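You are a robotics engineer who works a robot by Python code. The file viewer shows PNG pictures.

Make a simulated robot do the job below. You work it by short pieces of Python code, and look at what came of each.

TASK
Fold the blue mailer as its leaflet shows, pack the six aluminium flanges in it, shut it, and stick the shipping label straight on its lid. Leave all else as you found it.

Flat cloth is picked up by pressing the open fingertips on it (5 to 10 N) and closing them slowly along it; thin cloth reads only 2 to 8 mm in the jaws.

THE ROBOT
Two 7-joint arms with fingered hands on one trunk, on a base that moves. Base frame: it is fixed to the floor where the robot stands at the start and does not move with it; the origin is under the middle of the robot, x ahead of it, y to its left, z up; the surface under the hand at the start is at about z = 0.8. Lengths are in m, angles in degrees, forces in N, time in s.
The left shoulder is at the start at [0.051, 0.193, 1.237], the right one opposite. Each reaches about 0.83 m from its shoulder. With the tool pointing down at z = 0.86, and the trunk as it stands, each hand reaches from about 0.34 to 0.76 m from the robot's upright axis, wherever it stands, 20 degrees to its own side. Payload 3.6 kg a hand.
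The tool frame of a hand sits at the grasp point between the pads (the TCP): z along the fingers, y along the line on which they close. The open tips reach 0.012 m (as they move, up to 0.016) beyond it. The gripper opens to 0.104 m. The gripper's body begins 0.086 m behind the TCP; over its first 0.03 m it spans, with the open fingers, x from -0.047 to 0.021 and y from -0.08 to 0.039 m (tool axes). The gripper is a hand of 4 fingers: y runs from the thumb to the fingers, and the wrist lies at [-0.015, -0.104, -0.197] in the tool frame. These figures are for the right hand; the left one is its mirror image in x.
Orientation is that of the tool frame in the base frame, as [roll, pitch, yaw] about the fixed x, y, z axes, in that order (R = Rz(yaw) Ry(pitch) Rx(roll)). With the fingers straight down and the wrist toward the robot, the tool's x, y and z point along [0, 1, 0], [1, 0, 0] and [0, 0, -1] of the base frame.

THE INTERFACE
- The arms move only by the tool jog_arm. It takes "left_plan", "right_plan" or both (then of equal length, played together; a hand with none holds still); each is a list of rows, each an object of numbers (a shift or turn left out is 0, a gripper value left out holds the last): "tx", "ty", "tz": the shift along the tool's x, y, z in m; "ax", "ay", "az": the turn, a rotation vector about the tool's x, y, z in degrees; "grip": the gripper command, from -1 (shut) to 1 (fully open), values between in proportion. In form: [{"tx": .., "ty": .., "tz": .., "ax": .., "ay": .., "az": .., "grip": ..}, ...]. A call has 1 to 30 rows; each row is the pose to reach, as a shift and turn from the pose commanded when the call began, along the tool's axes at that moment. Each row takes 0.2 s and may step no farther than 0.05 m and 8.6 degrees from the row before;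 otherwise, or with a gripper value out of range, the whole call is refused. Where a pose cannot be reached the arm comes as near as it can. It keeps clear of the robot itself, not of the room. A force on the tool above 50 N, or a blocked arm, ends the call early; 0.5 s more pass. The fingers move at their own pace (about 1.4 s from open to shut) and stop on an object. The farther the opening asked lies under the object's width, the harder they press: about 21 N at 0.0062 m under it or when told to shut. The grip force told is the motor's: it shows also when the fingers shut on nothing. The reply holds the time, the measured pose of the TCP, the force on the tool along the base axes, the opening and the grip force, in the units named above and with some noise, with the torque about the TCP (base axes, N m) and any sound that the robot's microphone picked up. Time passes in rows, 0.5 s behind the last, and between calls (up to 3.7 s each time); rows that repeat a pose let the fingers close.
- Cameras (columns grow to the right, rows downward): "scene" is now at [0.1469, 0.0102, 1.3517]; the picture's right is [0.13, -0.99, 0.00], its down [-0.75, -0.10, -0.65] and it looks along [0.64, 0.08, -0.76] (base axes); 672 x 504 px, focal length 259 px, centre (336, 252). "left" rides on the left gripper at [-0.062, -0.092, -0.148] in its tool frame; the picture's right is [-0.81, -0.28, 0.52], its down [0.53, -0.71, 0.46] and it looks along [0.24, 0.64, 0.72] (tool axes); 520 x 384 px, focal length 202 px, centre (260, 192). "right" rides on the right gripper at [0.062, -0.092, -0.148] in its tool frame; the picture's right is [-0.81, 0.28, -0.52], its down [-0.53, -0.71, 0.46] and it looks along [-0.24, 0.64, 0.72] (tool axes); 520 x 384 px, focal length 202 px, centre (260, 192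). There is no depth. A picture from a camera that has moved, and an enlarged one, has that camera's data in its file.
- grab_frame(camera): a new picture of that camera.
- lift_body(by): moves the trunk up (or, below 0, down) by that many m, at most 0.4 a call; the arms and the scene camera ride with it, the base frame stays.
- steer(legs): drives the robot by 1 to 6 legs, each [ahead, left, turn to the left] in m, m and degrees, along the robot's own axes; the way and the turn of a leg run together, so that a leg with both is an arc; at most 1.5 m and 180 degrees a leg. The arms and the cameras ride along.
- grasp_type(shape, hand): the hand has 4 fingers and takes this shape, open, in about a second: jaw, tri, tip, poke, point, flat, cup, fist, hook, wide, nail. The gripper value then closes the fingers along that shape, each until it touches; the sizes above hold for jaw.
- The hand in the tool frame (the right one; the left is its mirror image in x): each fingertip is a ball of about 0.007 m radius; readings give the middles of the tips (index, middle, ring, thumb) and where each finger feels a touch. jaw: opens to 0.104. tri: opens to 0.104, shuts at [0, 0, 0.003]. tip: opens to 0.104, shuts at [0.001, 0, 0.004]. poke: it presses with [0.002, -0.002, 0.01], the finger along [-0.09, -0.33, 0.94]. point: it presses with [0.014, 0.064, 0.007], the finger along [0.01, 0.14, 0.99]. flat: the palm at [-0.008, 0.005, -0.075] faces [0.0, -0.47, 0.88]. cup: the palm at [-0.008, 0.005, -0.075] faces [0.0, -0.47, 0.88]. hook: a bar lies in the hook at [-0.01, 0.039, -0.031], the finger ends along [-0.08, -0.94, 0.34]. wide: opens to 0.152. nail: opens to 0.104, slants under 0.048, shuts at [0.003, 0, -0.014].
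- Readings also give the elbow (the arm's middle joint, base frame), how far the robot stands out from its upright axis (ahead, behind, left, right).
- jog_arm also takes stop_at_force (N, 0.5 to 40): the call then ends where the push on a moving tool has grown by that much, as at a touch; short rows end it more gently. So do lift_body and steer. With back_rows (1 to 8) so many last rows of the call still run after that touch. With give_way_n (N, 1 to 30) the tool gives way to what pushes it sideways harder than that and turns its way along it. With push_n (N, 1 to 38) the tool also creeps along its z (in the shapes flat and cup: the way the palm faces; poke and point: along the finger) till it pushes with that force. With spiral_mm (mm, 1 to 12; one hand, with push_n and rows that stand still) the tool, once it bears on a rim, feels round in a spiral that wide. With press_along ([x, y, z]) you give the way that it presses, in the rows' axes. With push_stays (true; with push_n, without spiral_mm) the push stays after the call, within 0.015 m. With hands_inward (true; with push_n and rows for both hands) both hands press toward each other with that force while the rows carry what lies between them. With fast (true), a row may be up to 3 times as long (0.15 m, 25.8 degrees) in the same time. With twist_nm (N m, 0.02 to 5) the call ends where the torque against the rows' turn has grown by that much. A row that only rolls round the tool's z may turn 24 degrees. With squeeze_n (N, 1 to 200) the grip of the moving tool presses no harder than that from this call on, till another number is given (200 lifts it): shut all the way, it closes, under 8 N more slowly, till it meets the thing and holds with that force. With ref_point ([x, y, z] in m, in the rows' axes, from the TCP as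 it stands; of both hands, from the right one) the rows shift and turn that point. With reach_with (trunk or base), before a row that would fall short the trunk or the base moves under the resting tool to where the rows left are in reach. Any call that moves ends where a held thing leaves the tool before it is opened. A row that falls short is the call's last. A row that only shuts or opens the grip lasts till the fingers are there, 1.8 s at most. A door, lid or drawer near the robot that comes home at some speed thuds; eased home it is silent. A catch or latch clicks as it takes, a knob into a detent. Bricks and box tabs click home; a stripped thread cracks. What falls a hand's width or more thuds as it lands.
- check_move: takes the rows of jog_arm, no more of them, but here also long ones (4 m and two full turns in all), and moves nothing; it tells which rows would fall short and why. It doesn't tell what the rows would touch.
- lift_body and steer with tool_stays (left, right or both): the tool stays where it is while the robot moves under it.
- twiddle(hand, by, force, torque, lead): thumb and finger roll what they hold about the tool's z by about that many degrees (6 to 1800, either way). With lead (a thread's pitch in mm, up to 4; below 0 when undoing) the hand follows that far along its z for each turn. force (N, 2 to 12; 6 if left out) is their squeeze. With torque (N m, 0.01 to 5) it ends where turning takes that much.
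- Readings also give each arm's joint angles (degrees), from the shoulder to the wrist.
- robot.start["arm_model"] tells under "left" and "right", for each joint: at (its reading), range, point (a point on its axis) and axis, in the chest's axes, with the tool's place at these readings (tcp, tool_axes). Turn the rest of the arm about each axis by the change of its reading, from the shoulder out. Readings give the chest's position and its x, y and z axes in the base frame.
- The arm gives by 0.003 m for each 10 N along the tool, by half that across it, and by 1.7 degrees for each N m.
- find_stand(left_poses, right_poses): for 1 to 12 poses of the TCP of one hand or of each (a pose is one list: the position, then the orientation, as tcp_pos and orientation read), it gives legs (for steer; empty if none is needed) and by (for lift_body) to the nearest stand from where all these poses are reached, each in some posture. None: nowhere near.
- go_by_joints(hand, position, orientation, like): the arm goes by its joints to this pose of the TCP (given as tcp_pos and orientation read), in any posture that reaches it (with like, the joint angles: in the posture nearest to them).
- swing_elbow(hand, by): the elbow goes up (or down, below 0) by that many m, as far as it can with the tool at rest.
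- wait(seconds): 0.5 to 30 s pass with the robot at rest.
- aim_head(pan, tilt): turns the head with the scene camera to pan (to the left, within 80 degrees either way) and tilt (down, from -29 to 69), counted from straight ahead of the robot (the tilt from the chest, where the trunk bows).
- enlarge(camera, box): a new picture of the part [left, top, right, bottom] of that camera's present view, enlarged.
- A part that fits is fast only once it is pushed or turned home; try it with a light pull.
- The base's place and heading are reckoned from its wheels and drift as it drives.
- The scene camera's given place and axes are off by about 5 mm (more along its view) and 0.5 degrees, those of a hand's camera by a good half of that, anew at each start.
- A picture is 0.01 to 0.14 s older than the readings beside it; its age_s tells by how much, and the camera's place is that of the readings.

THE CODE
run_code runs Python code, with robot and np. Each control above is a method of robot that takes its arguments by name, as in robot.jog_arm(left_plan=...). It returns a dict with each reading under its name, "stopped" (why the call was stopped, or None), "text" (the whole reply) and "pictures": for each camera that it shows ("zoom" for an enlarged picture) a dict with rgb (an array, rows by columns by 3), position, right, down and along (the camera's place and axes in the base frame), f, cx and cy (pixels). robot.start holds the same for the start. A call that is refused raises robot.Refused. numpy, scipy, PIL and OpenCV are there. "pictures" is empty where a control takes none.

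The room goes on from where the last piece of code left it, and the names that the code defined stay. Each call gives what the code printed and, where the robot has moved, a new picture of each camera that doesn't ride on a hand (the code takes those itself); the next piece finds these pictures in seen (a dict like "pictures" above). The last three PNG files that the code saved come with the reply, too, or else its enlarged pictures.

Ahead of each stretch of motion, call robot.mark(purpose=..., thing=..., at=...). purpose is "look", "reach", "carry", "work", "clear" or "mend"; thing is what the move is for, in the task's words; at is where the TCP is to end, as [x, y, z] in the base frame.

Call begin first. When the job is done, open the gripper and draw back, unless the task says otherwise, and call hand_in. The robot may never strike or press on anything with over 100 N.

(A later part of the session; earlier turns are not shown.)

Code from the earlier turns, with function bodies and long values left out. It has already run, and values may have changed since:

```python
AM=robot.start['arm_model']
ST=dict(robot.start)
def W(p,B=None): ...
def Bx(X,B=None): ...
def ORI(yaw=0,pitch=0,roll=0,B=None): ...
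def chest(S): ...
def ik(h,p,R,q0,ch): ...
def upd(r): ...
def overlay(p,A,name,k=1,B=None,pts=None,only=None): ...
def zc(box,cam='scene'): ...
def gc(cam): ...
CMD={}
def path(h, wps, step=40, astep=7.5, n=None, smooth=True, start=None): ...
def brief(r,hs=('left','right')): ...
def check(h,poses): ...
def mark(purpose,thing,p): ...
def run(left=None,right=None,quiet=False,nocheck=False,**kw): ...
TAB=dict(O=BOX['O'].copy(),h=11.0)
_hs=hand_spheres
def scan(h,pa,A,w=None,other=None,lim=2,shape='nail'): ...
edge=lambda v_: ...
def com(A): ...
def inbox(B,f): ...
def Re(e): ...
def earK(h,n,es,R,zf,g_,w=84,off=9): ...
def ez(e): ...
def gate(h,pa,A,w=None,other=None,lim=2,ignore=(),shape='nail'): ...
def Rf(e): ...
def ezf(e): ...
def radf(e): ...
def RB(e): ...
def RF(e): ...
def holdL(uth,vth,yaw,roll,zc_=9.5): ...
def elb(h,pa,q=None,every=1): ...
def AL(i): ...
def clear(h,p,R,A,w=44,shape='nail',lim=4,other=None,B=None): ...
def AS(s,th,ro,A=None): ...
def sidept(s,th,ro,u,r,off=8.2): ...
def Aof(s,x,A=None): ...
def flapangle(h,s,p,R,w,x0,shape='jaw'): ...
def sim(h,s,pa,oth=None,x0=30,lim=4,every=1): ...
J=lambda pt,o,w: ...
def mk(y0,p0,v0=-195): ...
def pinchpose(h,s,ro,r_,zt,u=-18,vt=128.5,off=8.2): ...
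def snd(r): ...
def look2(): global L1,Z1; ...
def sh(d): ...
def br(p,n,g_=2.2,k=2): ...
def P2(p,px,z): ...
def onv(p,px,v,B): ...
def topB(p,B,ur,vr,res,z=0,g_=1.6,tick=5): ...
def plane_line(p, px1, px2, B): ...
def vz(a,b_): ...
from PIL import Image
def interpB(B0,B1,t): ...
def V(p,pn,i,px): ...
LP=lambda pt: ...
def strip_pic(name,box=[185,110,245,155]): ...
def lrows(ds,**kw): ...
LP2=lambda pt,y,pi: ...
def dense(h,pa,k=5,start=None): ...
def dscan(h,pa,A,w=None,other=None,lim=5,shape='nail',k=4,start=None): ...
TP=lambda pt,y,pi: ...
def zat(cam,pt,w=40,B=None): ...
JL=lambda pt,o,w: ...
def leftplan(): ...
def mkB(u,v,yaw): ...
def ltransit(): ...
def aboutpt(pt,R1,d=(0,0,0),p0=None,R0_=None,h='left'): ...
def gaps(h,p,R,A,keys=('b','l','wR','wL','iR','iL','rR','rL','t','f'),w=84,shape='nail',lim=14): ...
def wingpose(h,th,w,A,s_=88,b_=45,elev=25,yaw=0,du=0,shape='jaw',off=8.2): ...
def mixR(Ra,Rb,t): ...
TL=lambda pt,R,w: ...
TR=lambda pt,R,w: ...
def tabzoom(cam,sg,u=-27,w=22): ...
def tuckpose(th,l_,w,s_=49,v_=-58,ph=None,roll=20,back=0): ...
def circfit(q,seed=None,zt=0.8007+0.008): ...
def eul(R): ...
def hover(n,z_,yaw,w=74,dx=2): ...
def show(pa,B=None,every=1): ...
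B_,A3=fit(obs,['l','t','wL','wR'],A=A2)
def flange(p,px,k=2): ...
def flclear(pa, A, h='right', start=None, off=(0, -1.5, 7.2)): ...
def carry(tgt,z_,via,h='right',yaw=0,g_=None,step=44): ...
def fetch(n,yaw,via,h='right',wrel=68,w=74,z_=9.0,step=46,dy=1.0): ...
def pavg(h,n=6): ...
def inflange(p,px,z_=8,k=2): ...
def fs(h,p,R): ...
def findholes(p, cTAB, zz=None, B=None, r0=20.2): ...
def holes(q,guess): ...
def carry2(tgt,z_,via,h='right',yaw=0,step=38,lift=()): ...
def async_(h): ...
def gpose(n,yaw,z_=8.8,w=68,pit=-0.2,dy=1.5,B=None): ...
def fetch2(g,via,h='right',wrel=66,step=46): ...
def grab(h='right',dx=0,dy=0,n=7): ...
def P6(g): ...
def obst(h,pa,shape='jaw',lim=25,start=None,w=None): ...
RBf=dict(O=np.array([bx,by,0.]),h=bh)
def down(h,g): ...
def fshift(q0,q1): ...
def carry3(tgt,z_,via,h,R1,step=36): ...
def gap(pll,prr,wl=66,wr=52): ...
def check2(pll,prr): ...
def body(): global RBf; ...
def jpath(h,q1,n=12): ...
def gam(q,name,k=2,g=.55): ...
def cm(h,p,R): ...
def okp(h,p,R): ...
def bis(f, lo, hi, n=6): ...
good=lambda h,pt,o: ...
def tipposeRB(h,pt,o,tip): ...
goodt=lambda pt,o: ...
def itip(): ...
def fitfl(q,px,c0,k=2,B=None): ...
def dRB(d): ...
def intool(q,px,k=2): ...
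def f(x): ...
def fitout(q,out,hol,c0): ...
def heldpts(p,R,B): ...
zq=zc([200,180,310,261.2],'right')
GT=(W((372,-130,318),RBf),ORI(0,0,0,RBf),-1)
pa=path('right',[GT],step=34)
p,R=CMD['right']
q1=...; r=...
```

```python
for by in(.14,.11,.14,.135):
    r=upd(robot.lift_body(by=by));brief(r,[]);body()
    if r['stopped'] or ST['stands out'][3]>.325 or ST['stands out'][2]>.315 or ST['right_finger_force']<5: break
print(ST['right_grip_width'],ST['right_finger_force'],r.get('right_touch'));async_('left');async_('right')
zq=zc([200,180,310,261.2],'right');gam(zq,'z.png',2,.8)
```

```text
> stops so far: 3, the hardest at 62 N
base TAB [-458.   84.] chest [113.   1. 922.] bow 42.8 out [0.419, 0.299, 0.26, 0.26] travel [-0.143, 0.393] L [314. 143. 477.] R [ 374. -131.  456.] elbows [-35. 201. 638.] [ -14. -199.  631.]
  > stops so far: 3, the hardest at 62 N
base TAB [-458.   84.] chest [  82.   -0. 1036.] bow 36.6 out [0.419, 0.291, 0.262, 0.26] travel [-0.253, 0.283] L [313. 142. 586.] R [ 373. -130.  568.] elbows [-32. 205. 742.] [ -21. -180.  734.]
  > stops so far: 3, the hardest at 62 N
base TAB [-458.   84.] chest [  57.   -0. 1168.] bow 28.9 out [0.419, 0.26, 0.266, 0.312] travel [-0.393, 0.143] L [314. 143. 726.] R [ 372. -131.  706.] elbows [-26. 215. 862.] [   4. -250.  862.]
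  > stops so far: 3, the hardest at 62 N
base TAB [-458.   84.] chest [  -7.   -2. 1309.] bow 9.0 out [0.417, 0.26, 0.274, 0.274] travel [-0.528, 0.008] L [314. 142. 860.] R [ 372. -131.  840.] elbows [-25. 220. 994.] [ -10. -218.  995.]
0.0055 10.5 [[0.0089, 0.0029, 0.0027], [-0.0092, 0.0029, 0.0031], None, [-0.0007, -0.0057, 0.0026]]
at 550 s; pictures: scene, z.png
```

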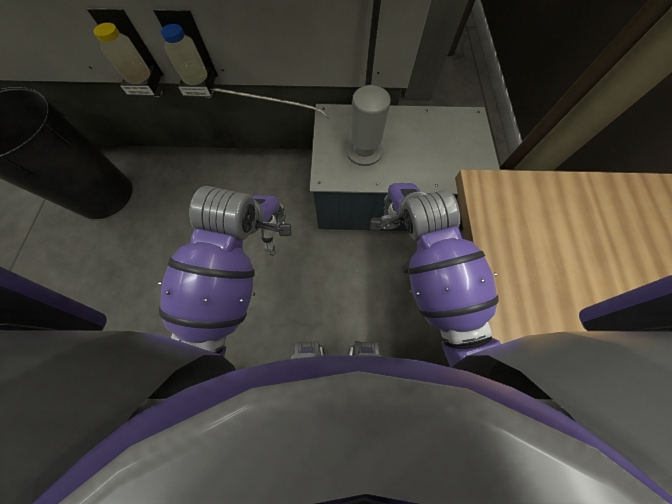

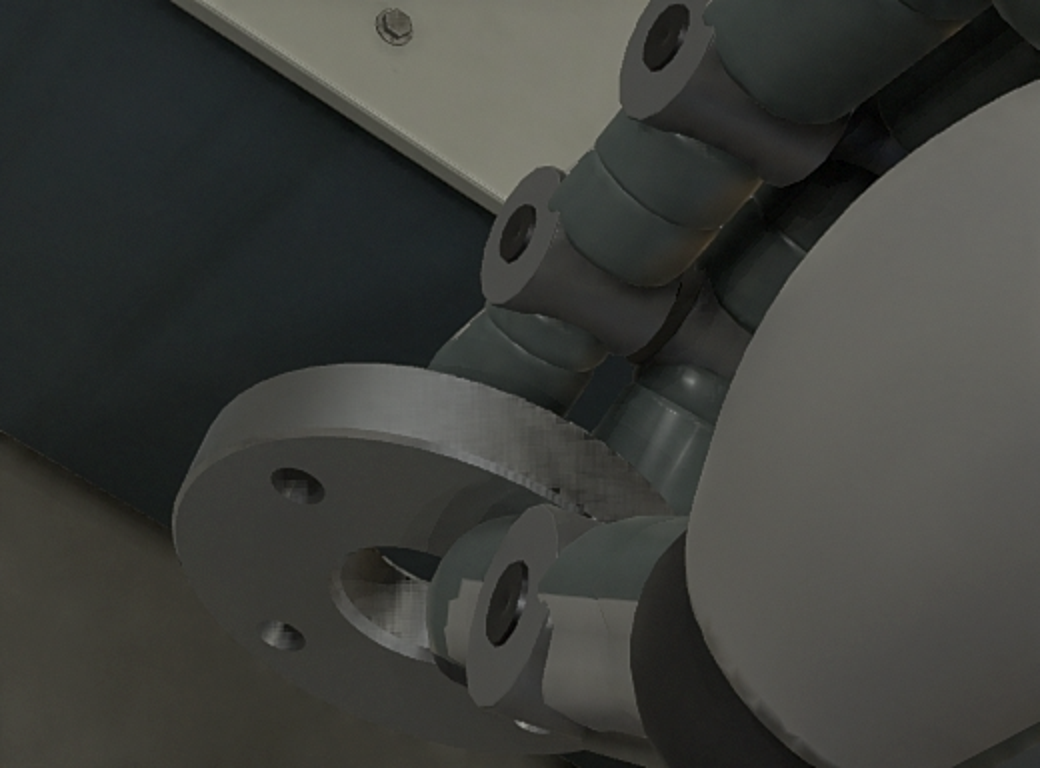

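```python
pa=path('right',[(W((340,-130,950),RBf),ORI(0,0,0,RBf),-1)],step=34)
mark('carry','aluminium flange',W((-10,10,40)))
r=run(right=pa,quiet=True);brief(r,[]);body();h0=ST['robot x, y, heading'][2]
r=upd(robot.steer(legs=[[0,0,-(h0-11)+1.5]]));brief(r,[]);snd(r);body();print(ST['robot x, y, heading'],ST['right_finger_force'])
upd(robot.aim_head(pan=-8,tilt=52));async_('left');async_('right')
ps=gc('scene');overlay(ps,A3,'s.png',2);overlay(gc('right'),A3,'r.png',2);overlay(gc('left'),A3,'l.png',2)
```

```text
> right joints allow a turn about the tool's z of: [20.0, -260.0]
  > stops so far: 3, the hardest at 62 N
base TAB [-458.   84.] chest [  -8.   -0. 1310.] bow 8.8 out [0.389, 0.26, 0.274, 0.307] travel [-0.528, 0.008] L [314. 143. 862.] R [ 341. -130.  951.] elbows [-23. 220. 998.] [  11. -242.  999.]
  > stops so far: 3, the hardest at 62 N
SOUND: []
base TAB [-458.   90.] chest [ -12.   -4. 1311.] bow 8.8 out [0.389, 0.26, 0.274, 0.306] travel [-0.529, 0.007] L [310. 139. 861.] R [ 337. -133.  953.] elbows [-27. 217. 996.] [   8. -247.  995.]
[0.0144, 0.1848, 11.7] 9.4
at 557 s; pictures: scene, s.png, r.png, l.png
```

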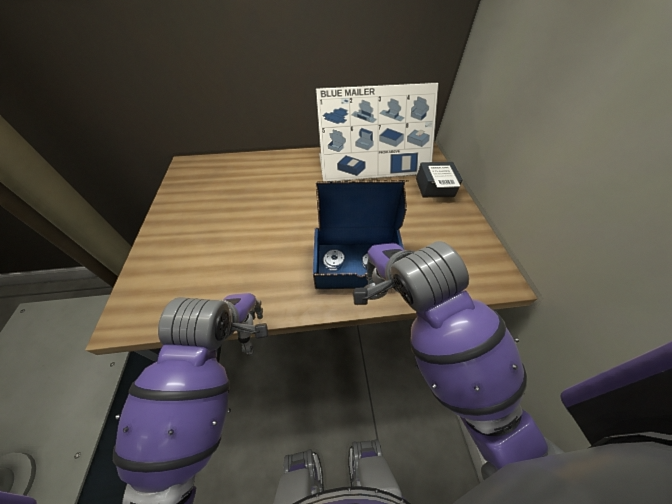

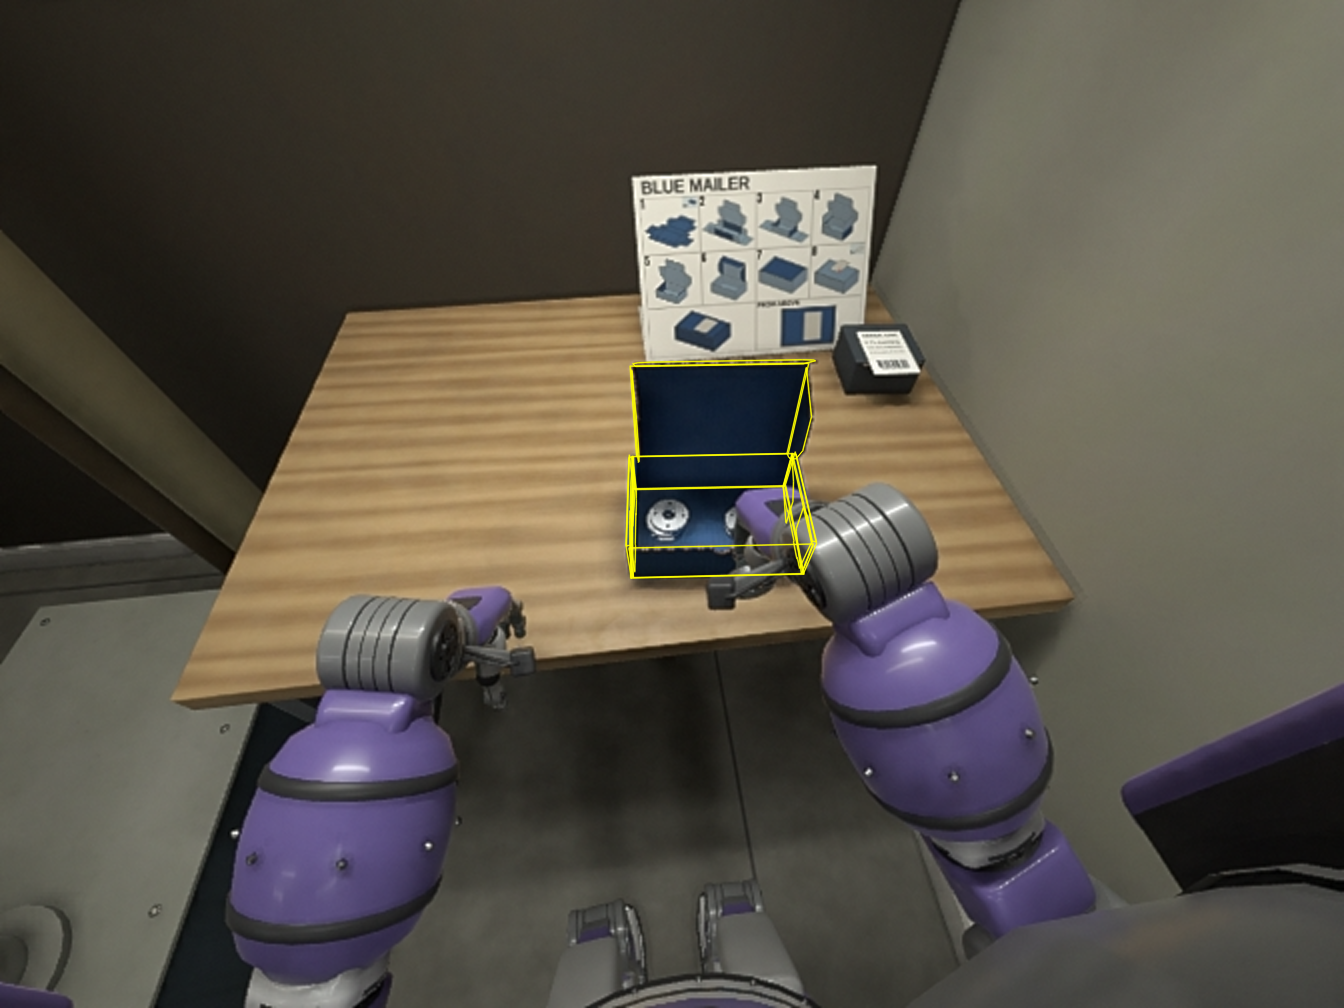

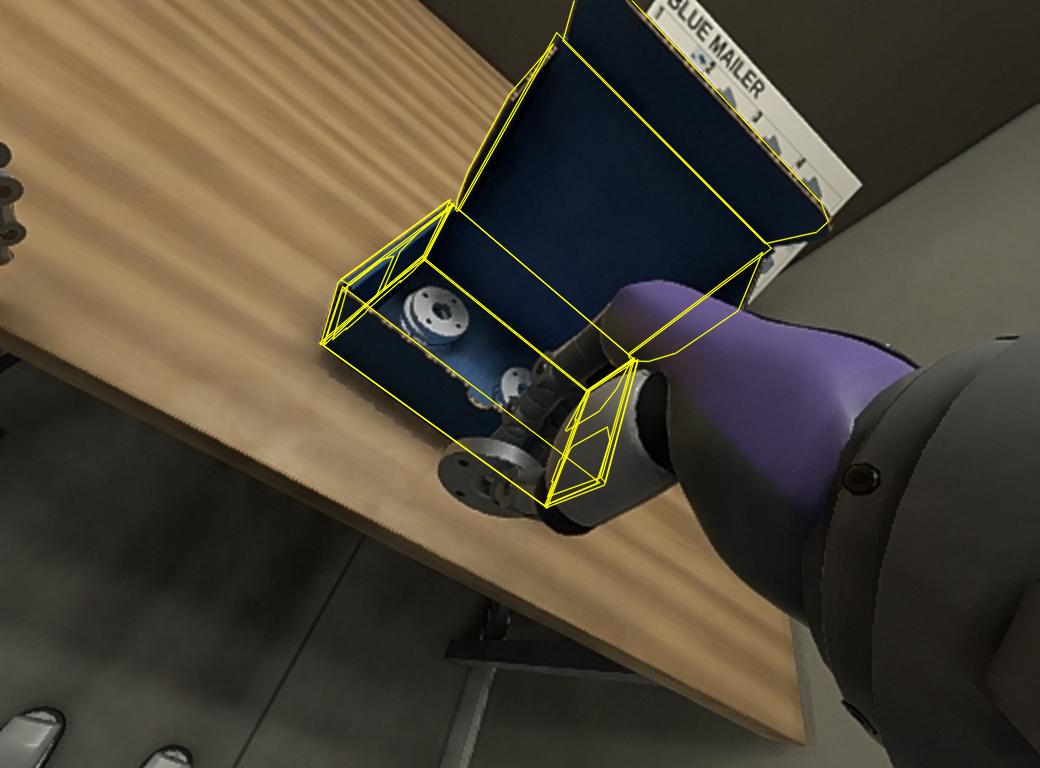

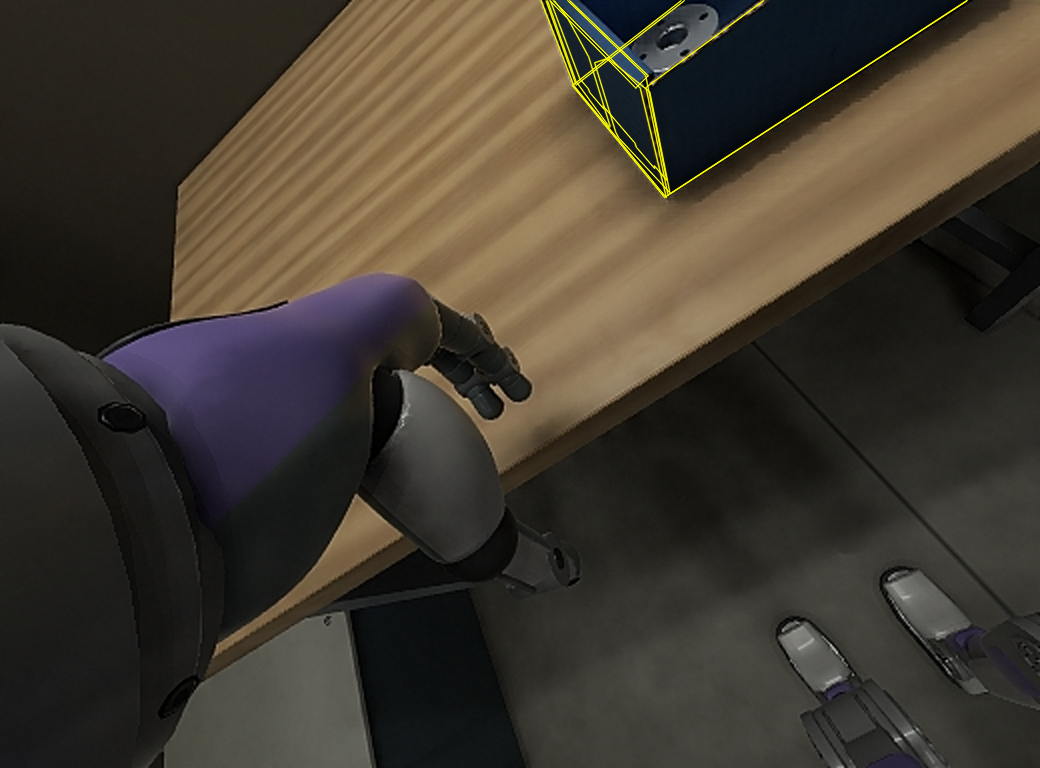

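```python
z1=zc([300,170,430,300]);overlay(z1,A3,'z.png',2);zr=zc([150,10,430,270],'right');overlay(zr,None,'z2.png',2)
```

```text
at 557 s; pictures: z.png, z2.png
```

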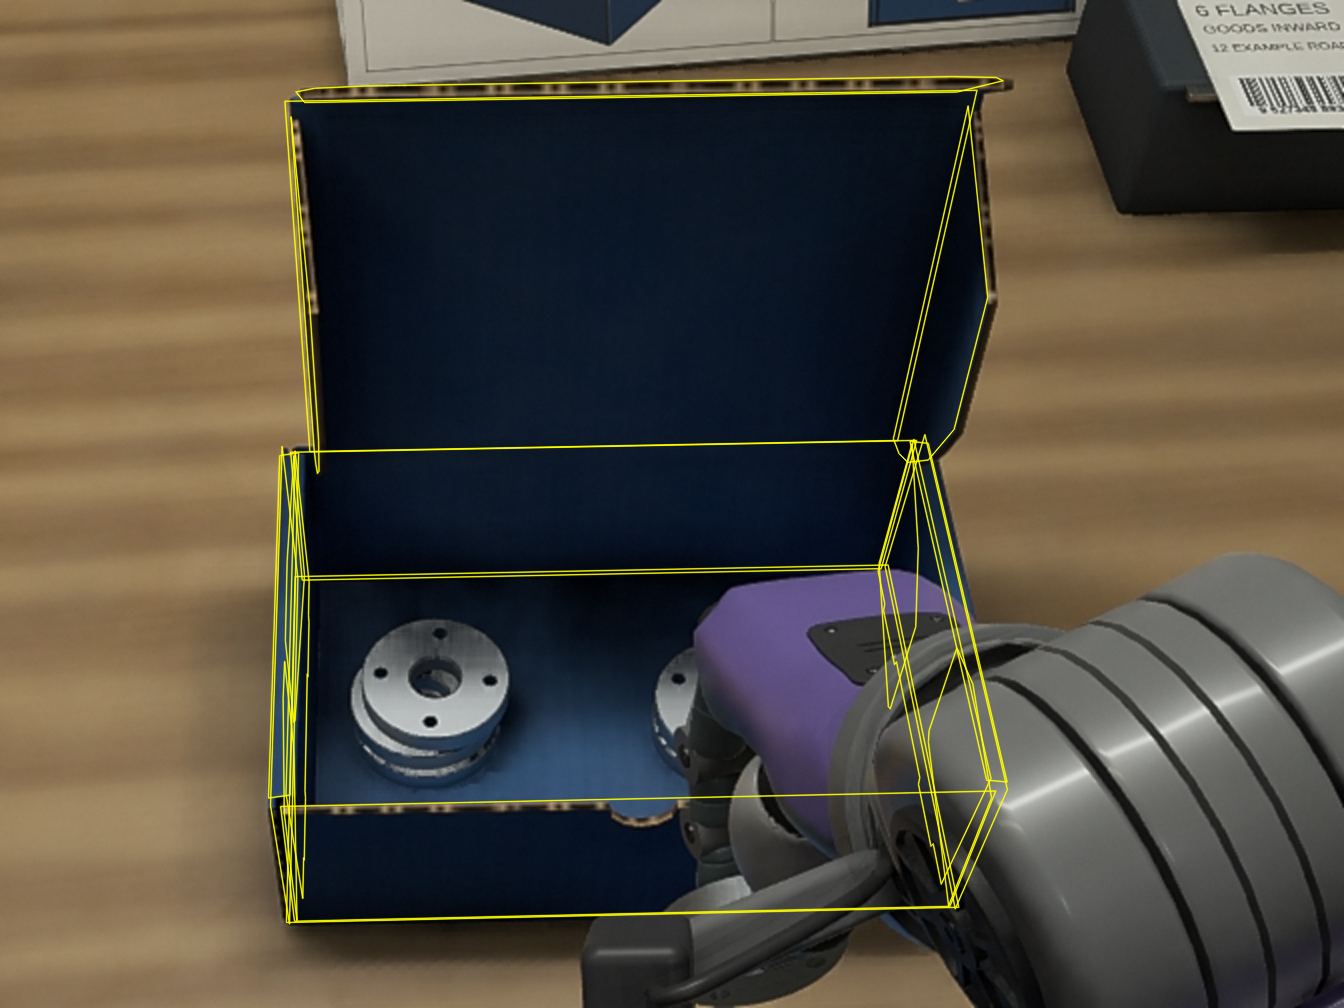

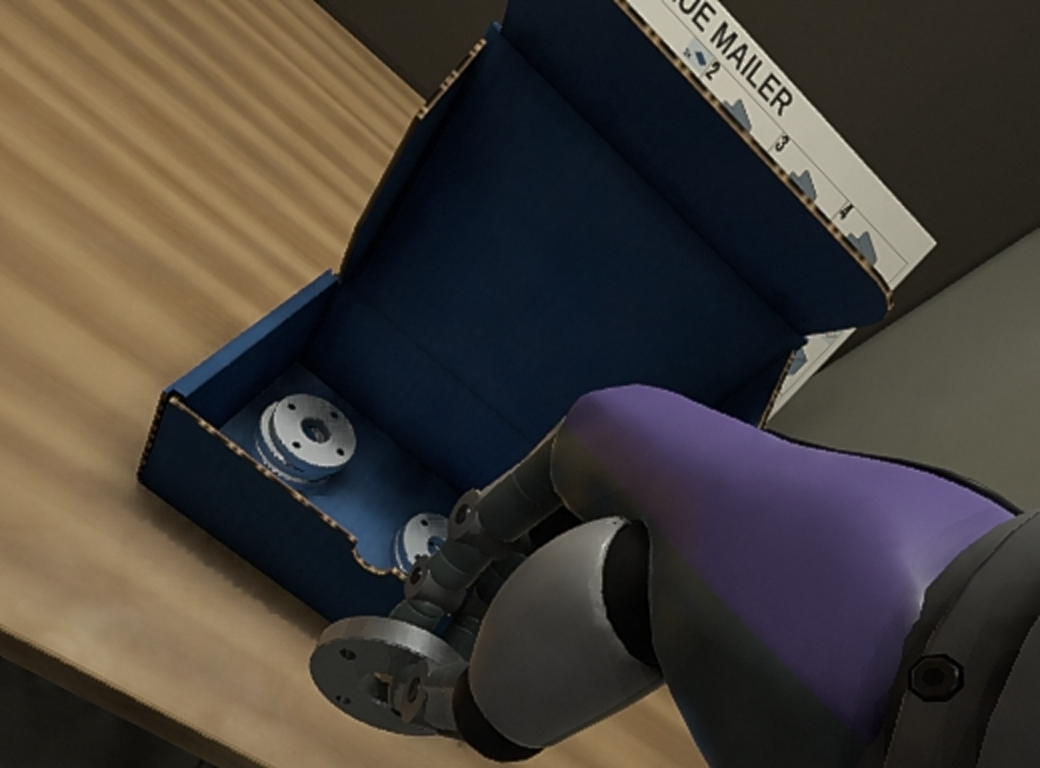

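```python
import inspect
ps=gc('scene');Image.fromarray(ps['rgb']).resize((1344,1008),Image.BICUBIC).save('s.png')
z1=zat('scene',(0,0,60),150);overlay(z1,A3,'z1.png',2)
pr=gc('right');gam(pr,'r.png')
body()
```

```text
base TAB [-458.   90.] chest [ -12.   -4. 1311.] bow 8.8 out [0.389, 0.26, 0.274, 0.306] travel [-0.529, 0.007] L [310. 138. 861.] R [ 337. -133.  953.] elbows [ -28.  215. 1001.] [   8. -249.  999.]
at 557 s; pictures: s.png, z1.png, r.png
```

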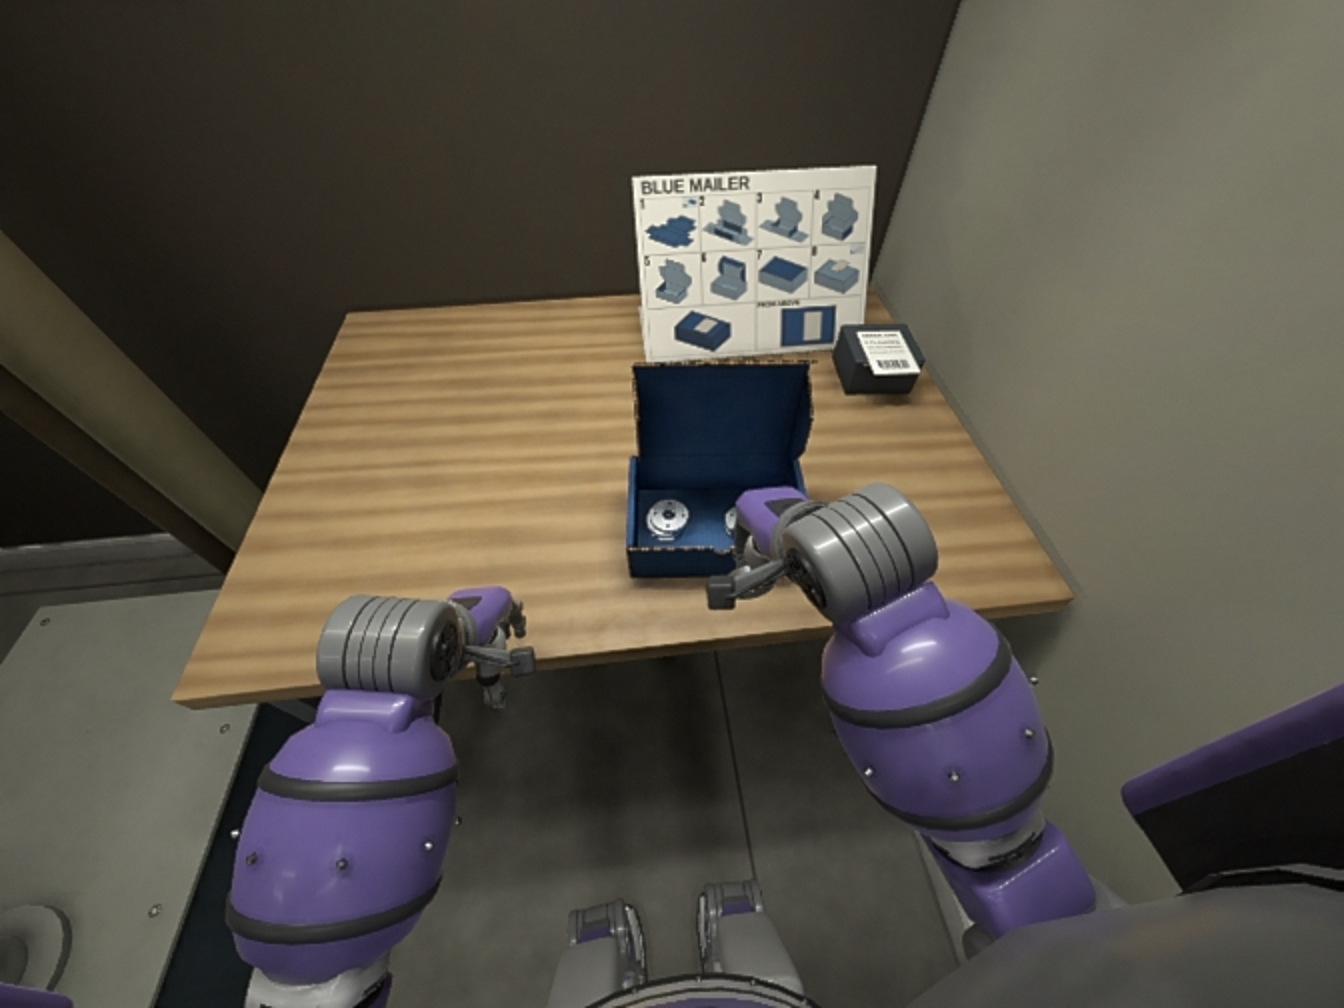

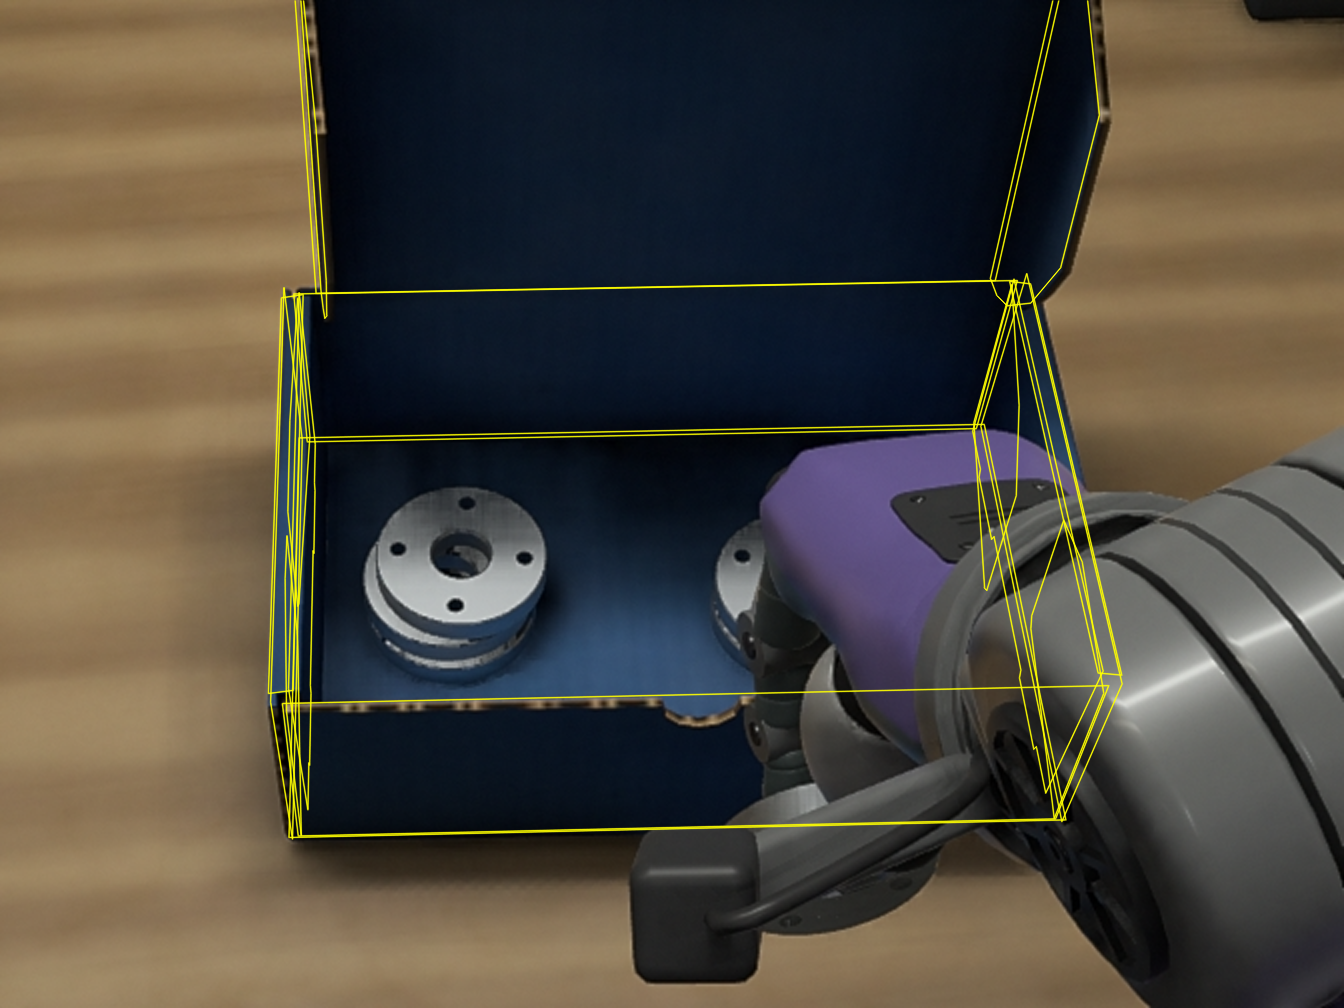

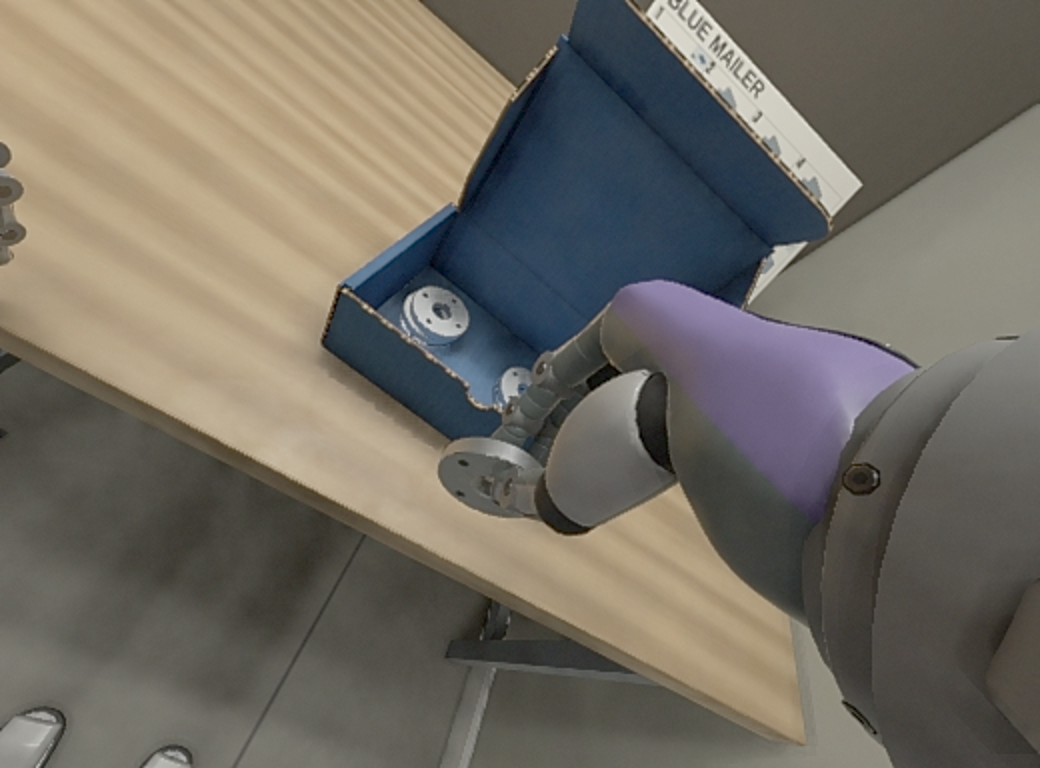

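```python
q=zc([200,195,310,277],'right');gam(q,'a.png',2,.7)
q2=zat('right',(0,20,10),130);gam(q2,'b.png',2,.7)
print(ST['right_fingertips'],ST['right_grip_width'],ST['right_finger_force'])
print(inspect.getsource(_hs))
```

```text
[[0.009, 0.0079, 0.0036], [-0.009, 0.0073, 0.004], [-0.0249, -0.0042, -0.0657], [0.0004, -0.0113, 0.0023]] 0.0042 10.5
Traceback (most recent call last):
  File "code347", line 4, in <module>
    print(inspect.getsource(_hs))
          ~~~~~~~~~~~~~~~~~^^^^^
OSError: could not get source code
at 557 s; pictures: a.png, b.png
```

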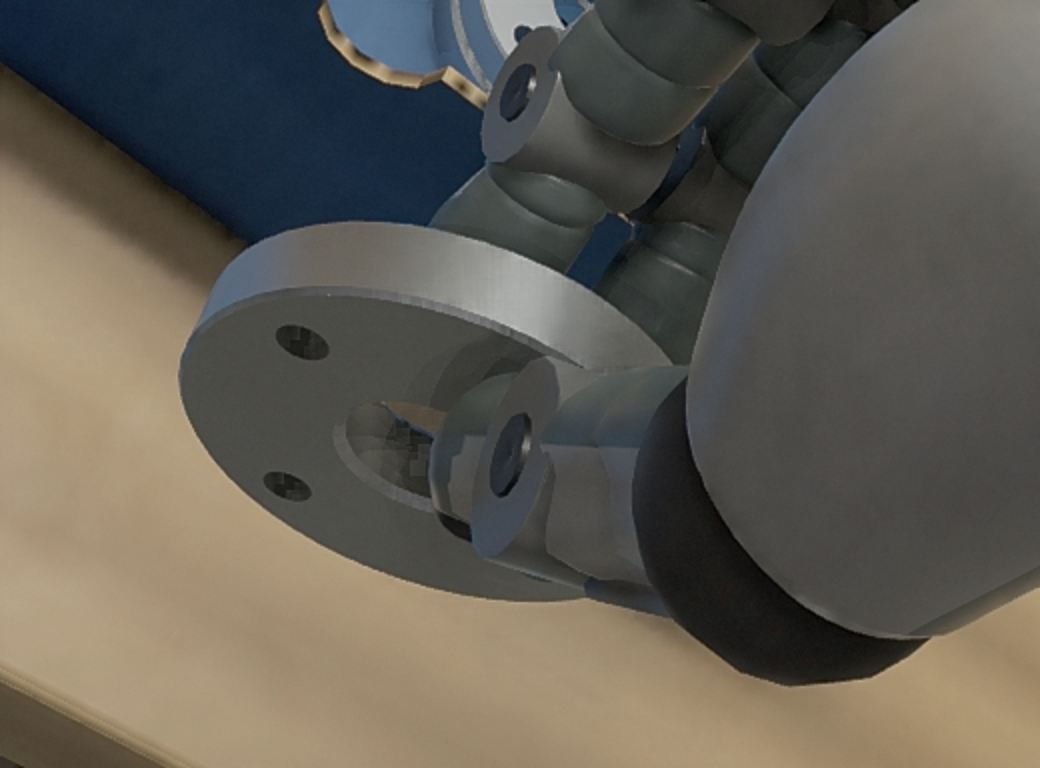

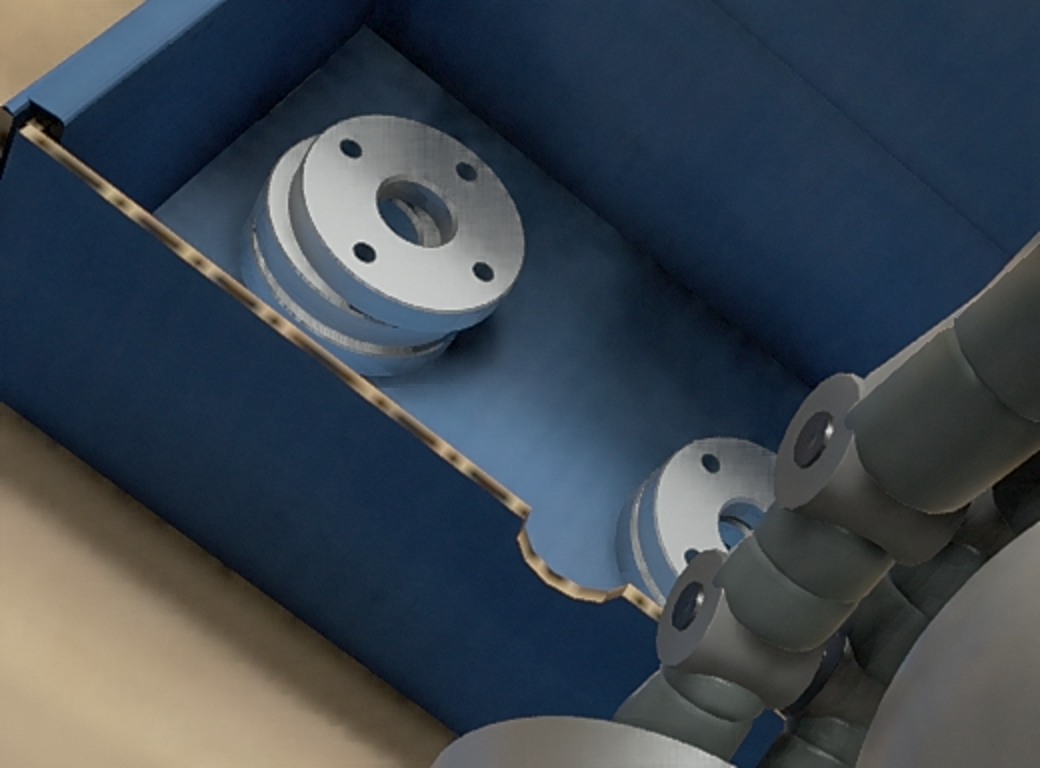

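```python
for nm,pt in [('FL',(-78,118,75)),('FR',(-78,-118,75))]: pass
za=zat('scene',(-60,105,50),42);overlay(za,A3,'a.png',2)
zb=zat('scene',(78,0,150),130);overlay(zb,A3,'b.png',2)
zc_=zat('right',(-40,60,60),200);overlay(zc_,A3,'c.png',2)
def setpose(piv,yaw,pit,roll=0):
    R=ORI(yaw,pit,roll)
    n=R[:,1];dn=np.array([0,0,-1.]);d=dn-(dn@n)*n;d/=np.linalg.norm(d)
    low=R@np.array([-1,-1.5,21.])+27*d+4*n*np.sign(n@dn)
    return W(piv)-low/1000,R
for piv,yaw,pit,roll in [((-48,13,0),0,-20,0),((-48,13,0),0,-16,0),((-45,24,0),-25,-20,0),((-40,32,0),-45,-20,0),((-20,40,0),-80,-20,0),((-20,40,0),-80,-20,15),((-20,40,0),-80,-20,-15)]:
    p,R=setpose(piv,yaw,pit,roll)
    q,e,P=ik('right',p,R,np.array(ST['right_joint angles'],float),chest(ST))
    print(piv,yaw,pit,roll,Bx(p).round(),okp('right',p,R),'elb',Bx(P[3],TAB).round(),'wr',Bx(P[5]).round(),q.round(),round(e,1))
    print('   ',clear('right',p,R,A3,8,'jaw',25),clear('right',p+R[:,1]*.018,R,A3,48,'jaw',25))
print(AM['right']['range'],ST['right_joint angles'])
```

```text
(-48, 13, 0) 0 -20 0 [-34.  14.  46.] OK elb [-296. -121.  230.] wr [-65.  -1. 267.] [ 32.   5. -20.  82.   5. -88.  25.] 0.0
    {'tdist/f': 22, 'tprox/f': 20, 'tpad/f': 24} {'midpad/base': 19, 'ringpad/base': 23, 'ipad/base': 19, 'tdist/f': 20, 'tprox/f': 18, 'tpad/f': 22, 'midpad/table': 22, 'ipad/table': 21}
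(-48, 13, 0) 0 -16 0 [-37.  14.  47.] OK elb [-312. -124.  222.] wr [-83.  -1. 265.] [ 29.   5. -20.  87.   3. -85.  26.] 0.0
    {'tdist/f': 17, 'tprox/f': 15, 'tpad/f': 20} {'midpad/base': 23, 'ipad/base': 23, 'tdist/f': 15, 'tprox/f': 13, 'tpad/f': 18}
(-45, 24, 0) -25 -20 0 [-32.  19.  46.] OK elb [-293. -110.  232.] wr [-66.  18. 267.] [ 33.   3. -21.  81.  -2. -92.  50.] 0.0
    {'tprox/f': 24} {'midpad/base': 19, 'ringpad/base': 23, 'ipad/base': 19, 'tdist/f': 24, 'tprox/f': 22, 'midpad/table': 22, 'ipad/table': 21}
(-40, 32, 0) -45 -20 0 [-29.  23.  46.] OK elb [-286.  -99.  236.] wr [-62.  34. 267.] [ 35.   1. -22.  78.  -6. -96.  70.] 0.0
    {'cam/wL': 23} {'midpad/base': 19, 'ringpad/base': 23, 'ipad/base': 19, 'cam/wL': 15, 'midpad/table': 22, 'ipad/table': 21}
(-20, 40, 0) -80 -20 0 [-17.  26.  46.] OK elb [-261.  -82.  254.] wr [-37.  54. 267.] [  40.   -2.  -22.   68.   -7. -103.  104.] 0.0
    {'cam/t': 9, 'wrist/t': 16, 'cam/wL': 16} {'midpad/base': 19, 'ringpad/base': 23, 'ipad/base': 19, 'cam/l': 25, 'cam/t': 12, 'wrist/t': 13, 'midpad/table': 22, 'ipad/table': 21}
(-20, 40, 0) -80 -20 15 [-22.  26.  46.] OK elb [-311.  -92.  223.] wr [-92.  48. 257.] [ 29.  -0. -23.  83. -13. -96. 113.] 0.0
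    {'ring/f': 15, 'ringpad/f': 22, 'palm/f': 24} {'midpad/base': 16, 'ringpad/base': 16, 'ipad/base': 20, 'ring/f': 17, 'palm/f': 20, 'midpad/table': 19, 'ringpad/table': 18, 'ipad/table': 22}
(-20, 40, 0) -80 -20 -15 [-11.  28.  45.] OK elb [-206.  -60.  309.] wr [ 19.  65. 264.] [  55.   -6.  -21.   42.   -3. -103.   96.] 0.0
    {'cam/l': -15, 'wrist/l': 23, 'cam/t': -1, 'wrist/t': -39, 'cuff/t': 7, 'cam/wL': -4, 'wrist/wL': 18, 'cuff/wL': 20} {'midpad/base': 21, 'ipad/base': 16, 'cam/l': -18, 'wrist/l': 18, 'cam/t': 3, 'wrist/t': -39, 'cuff/t': 9, 'cam/wL': 13, 'wrist/wL': 23, 'midpad/table': 23, 'ipad/table': 19}
[[-66.0, 170.0], [-23.0, 147.0], [-147.0, 147.0], [2.0, 144.0], [-164.0, 164.0], [-115.0, 115.0], [-172.0, 172.0]] [3.4, 11.2, -17.4, 136.4, -4.0, -93.0, 20.2]
at 557 s; pictures: scene, a.png, b.png, c.png
```

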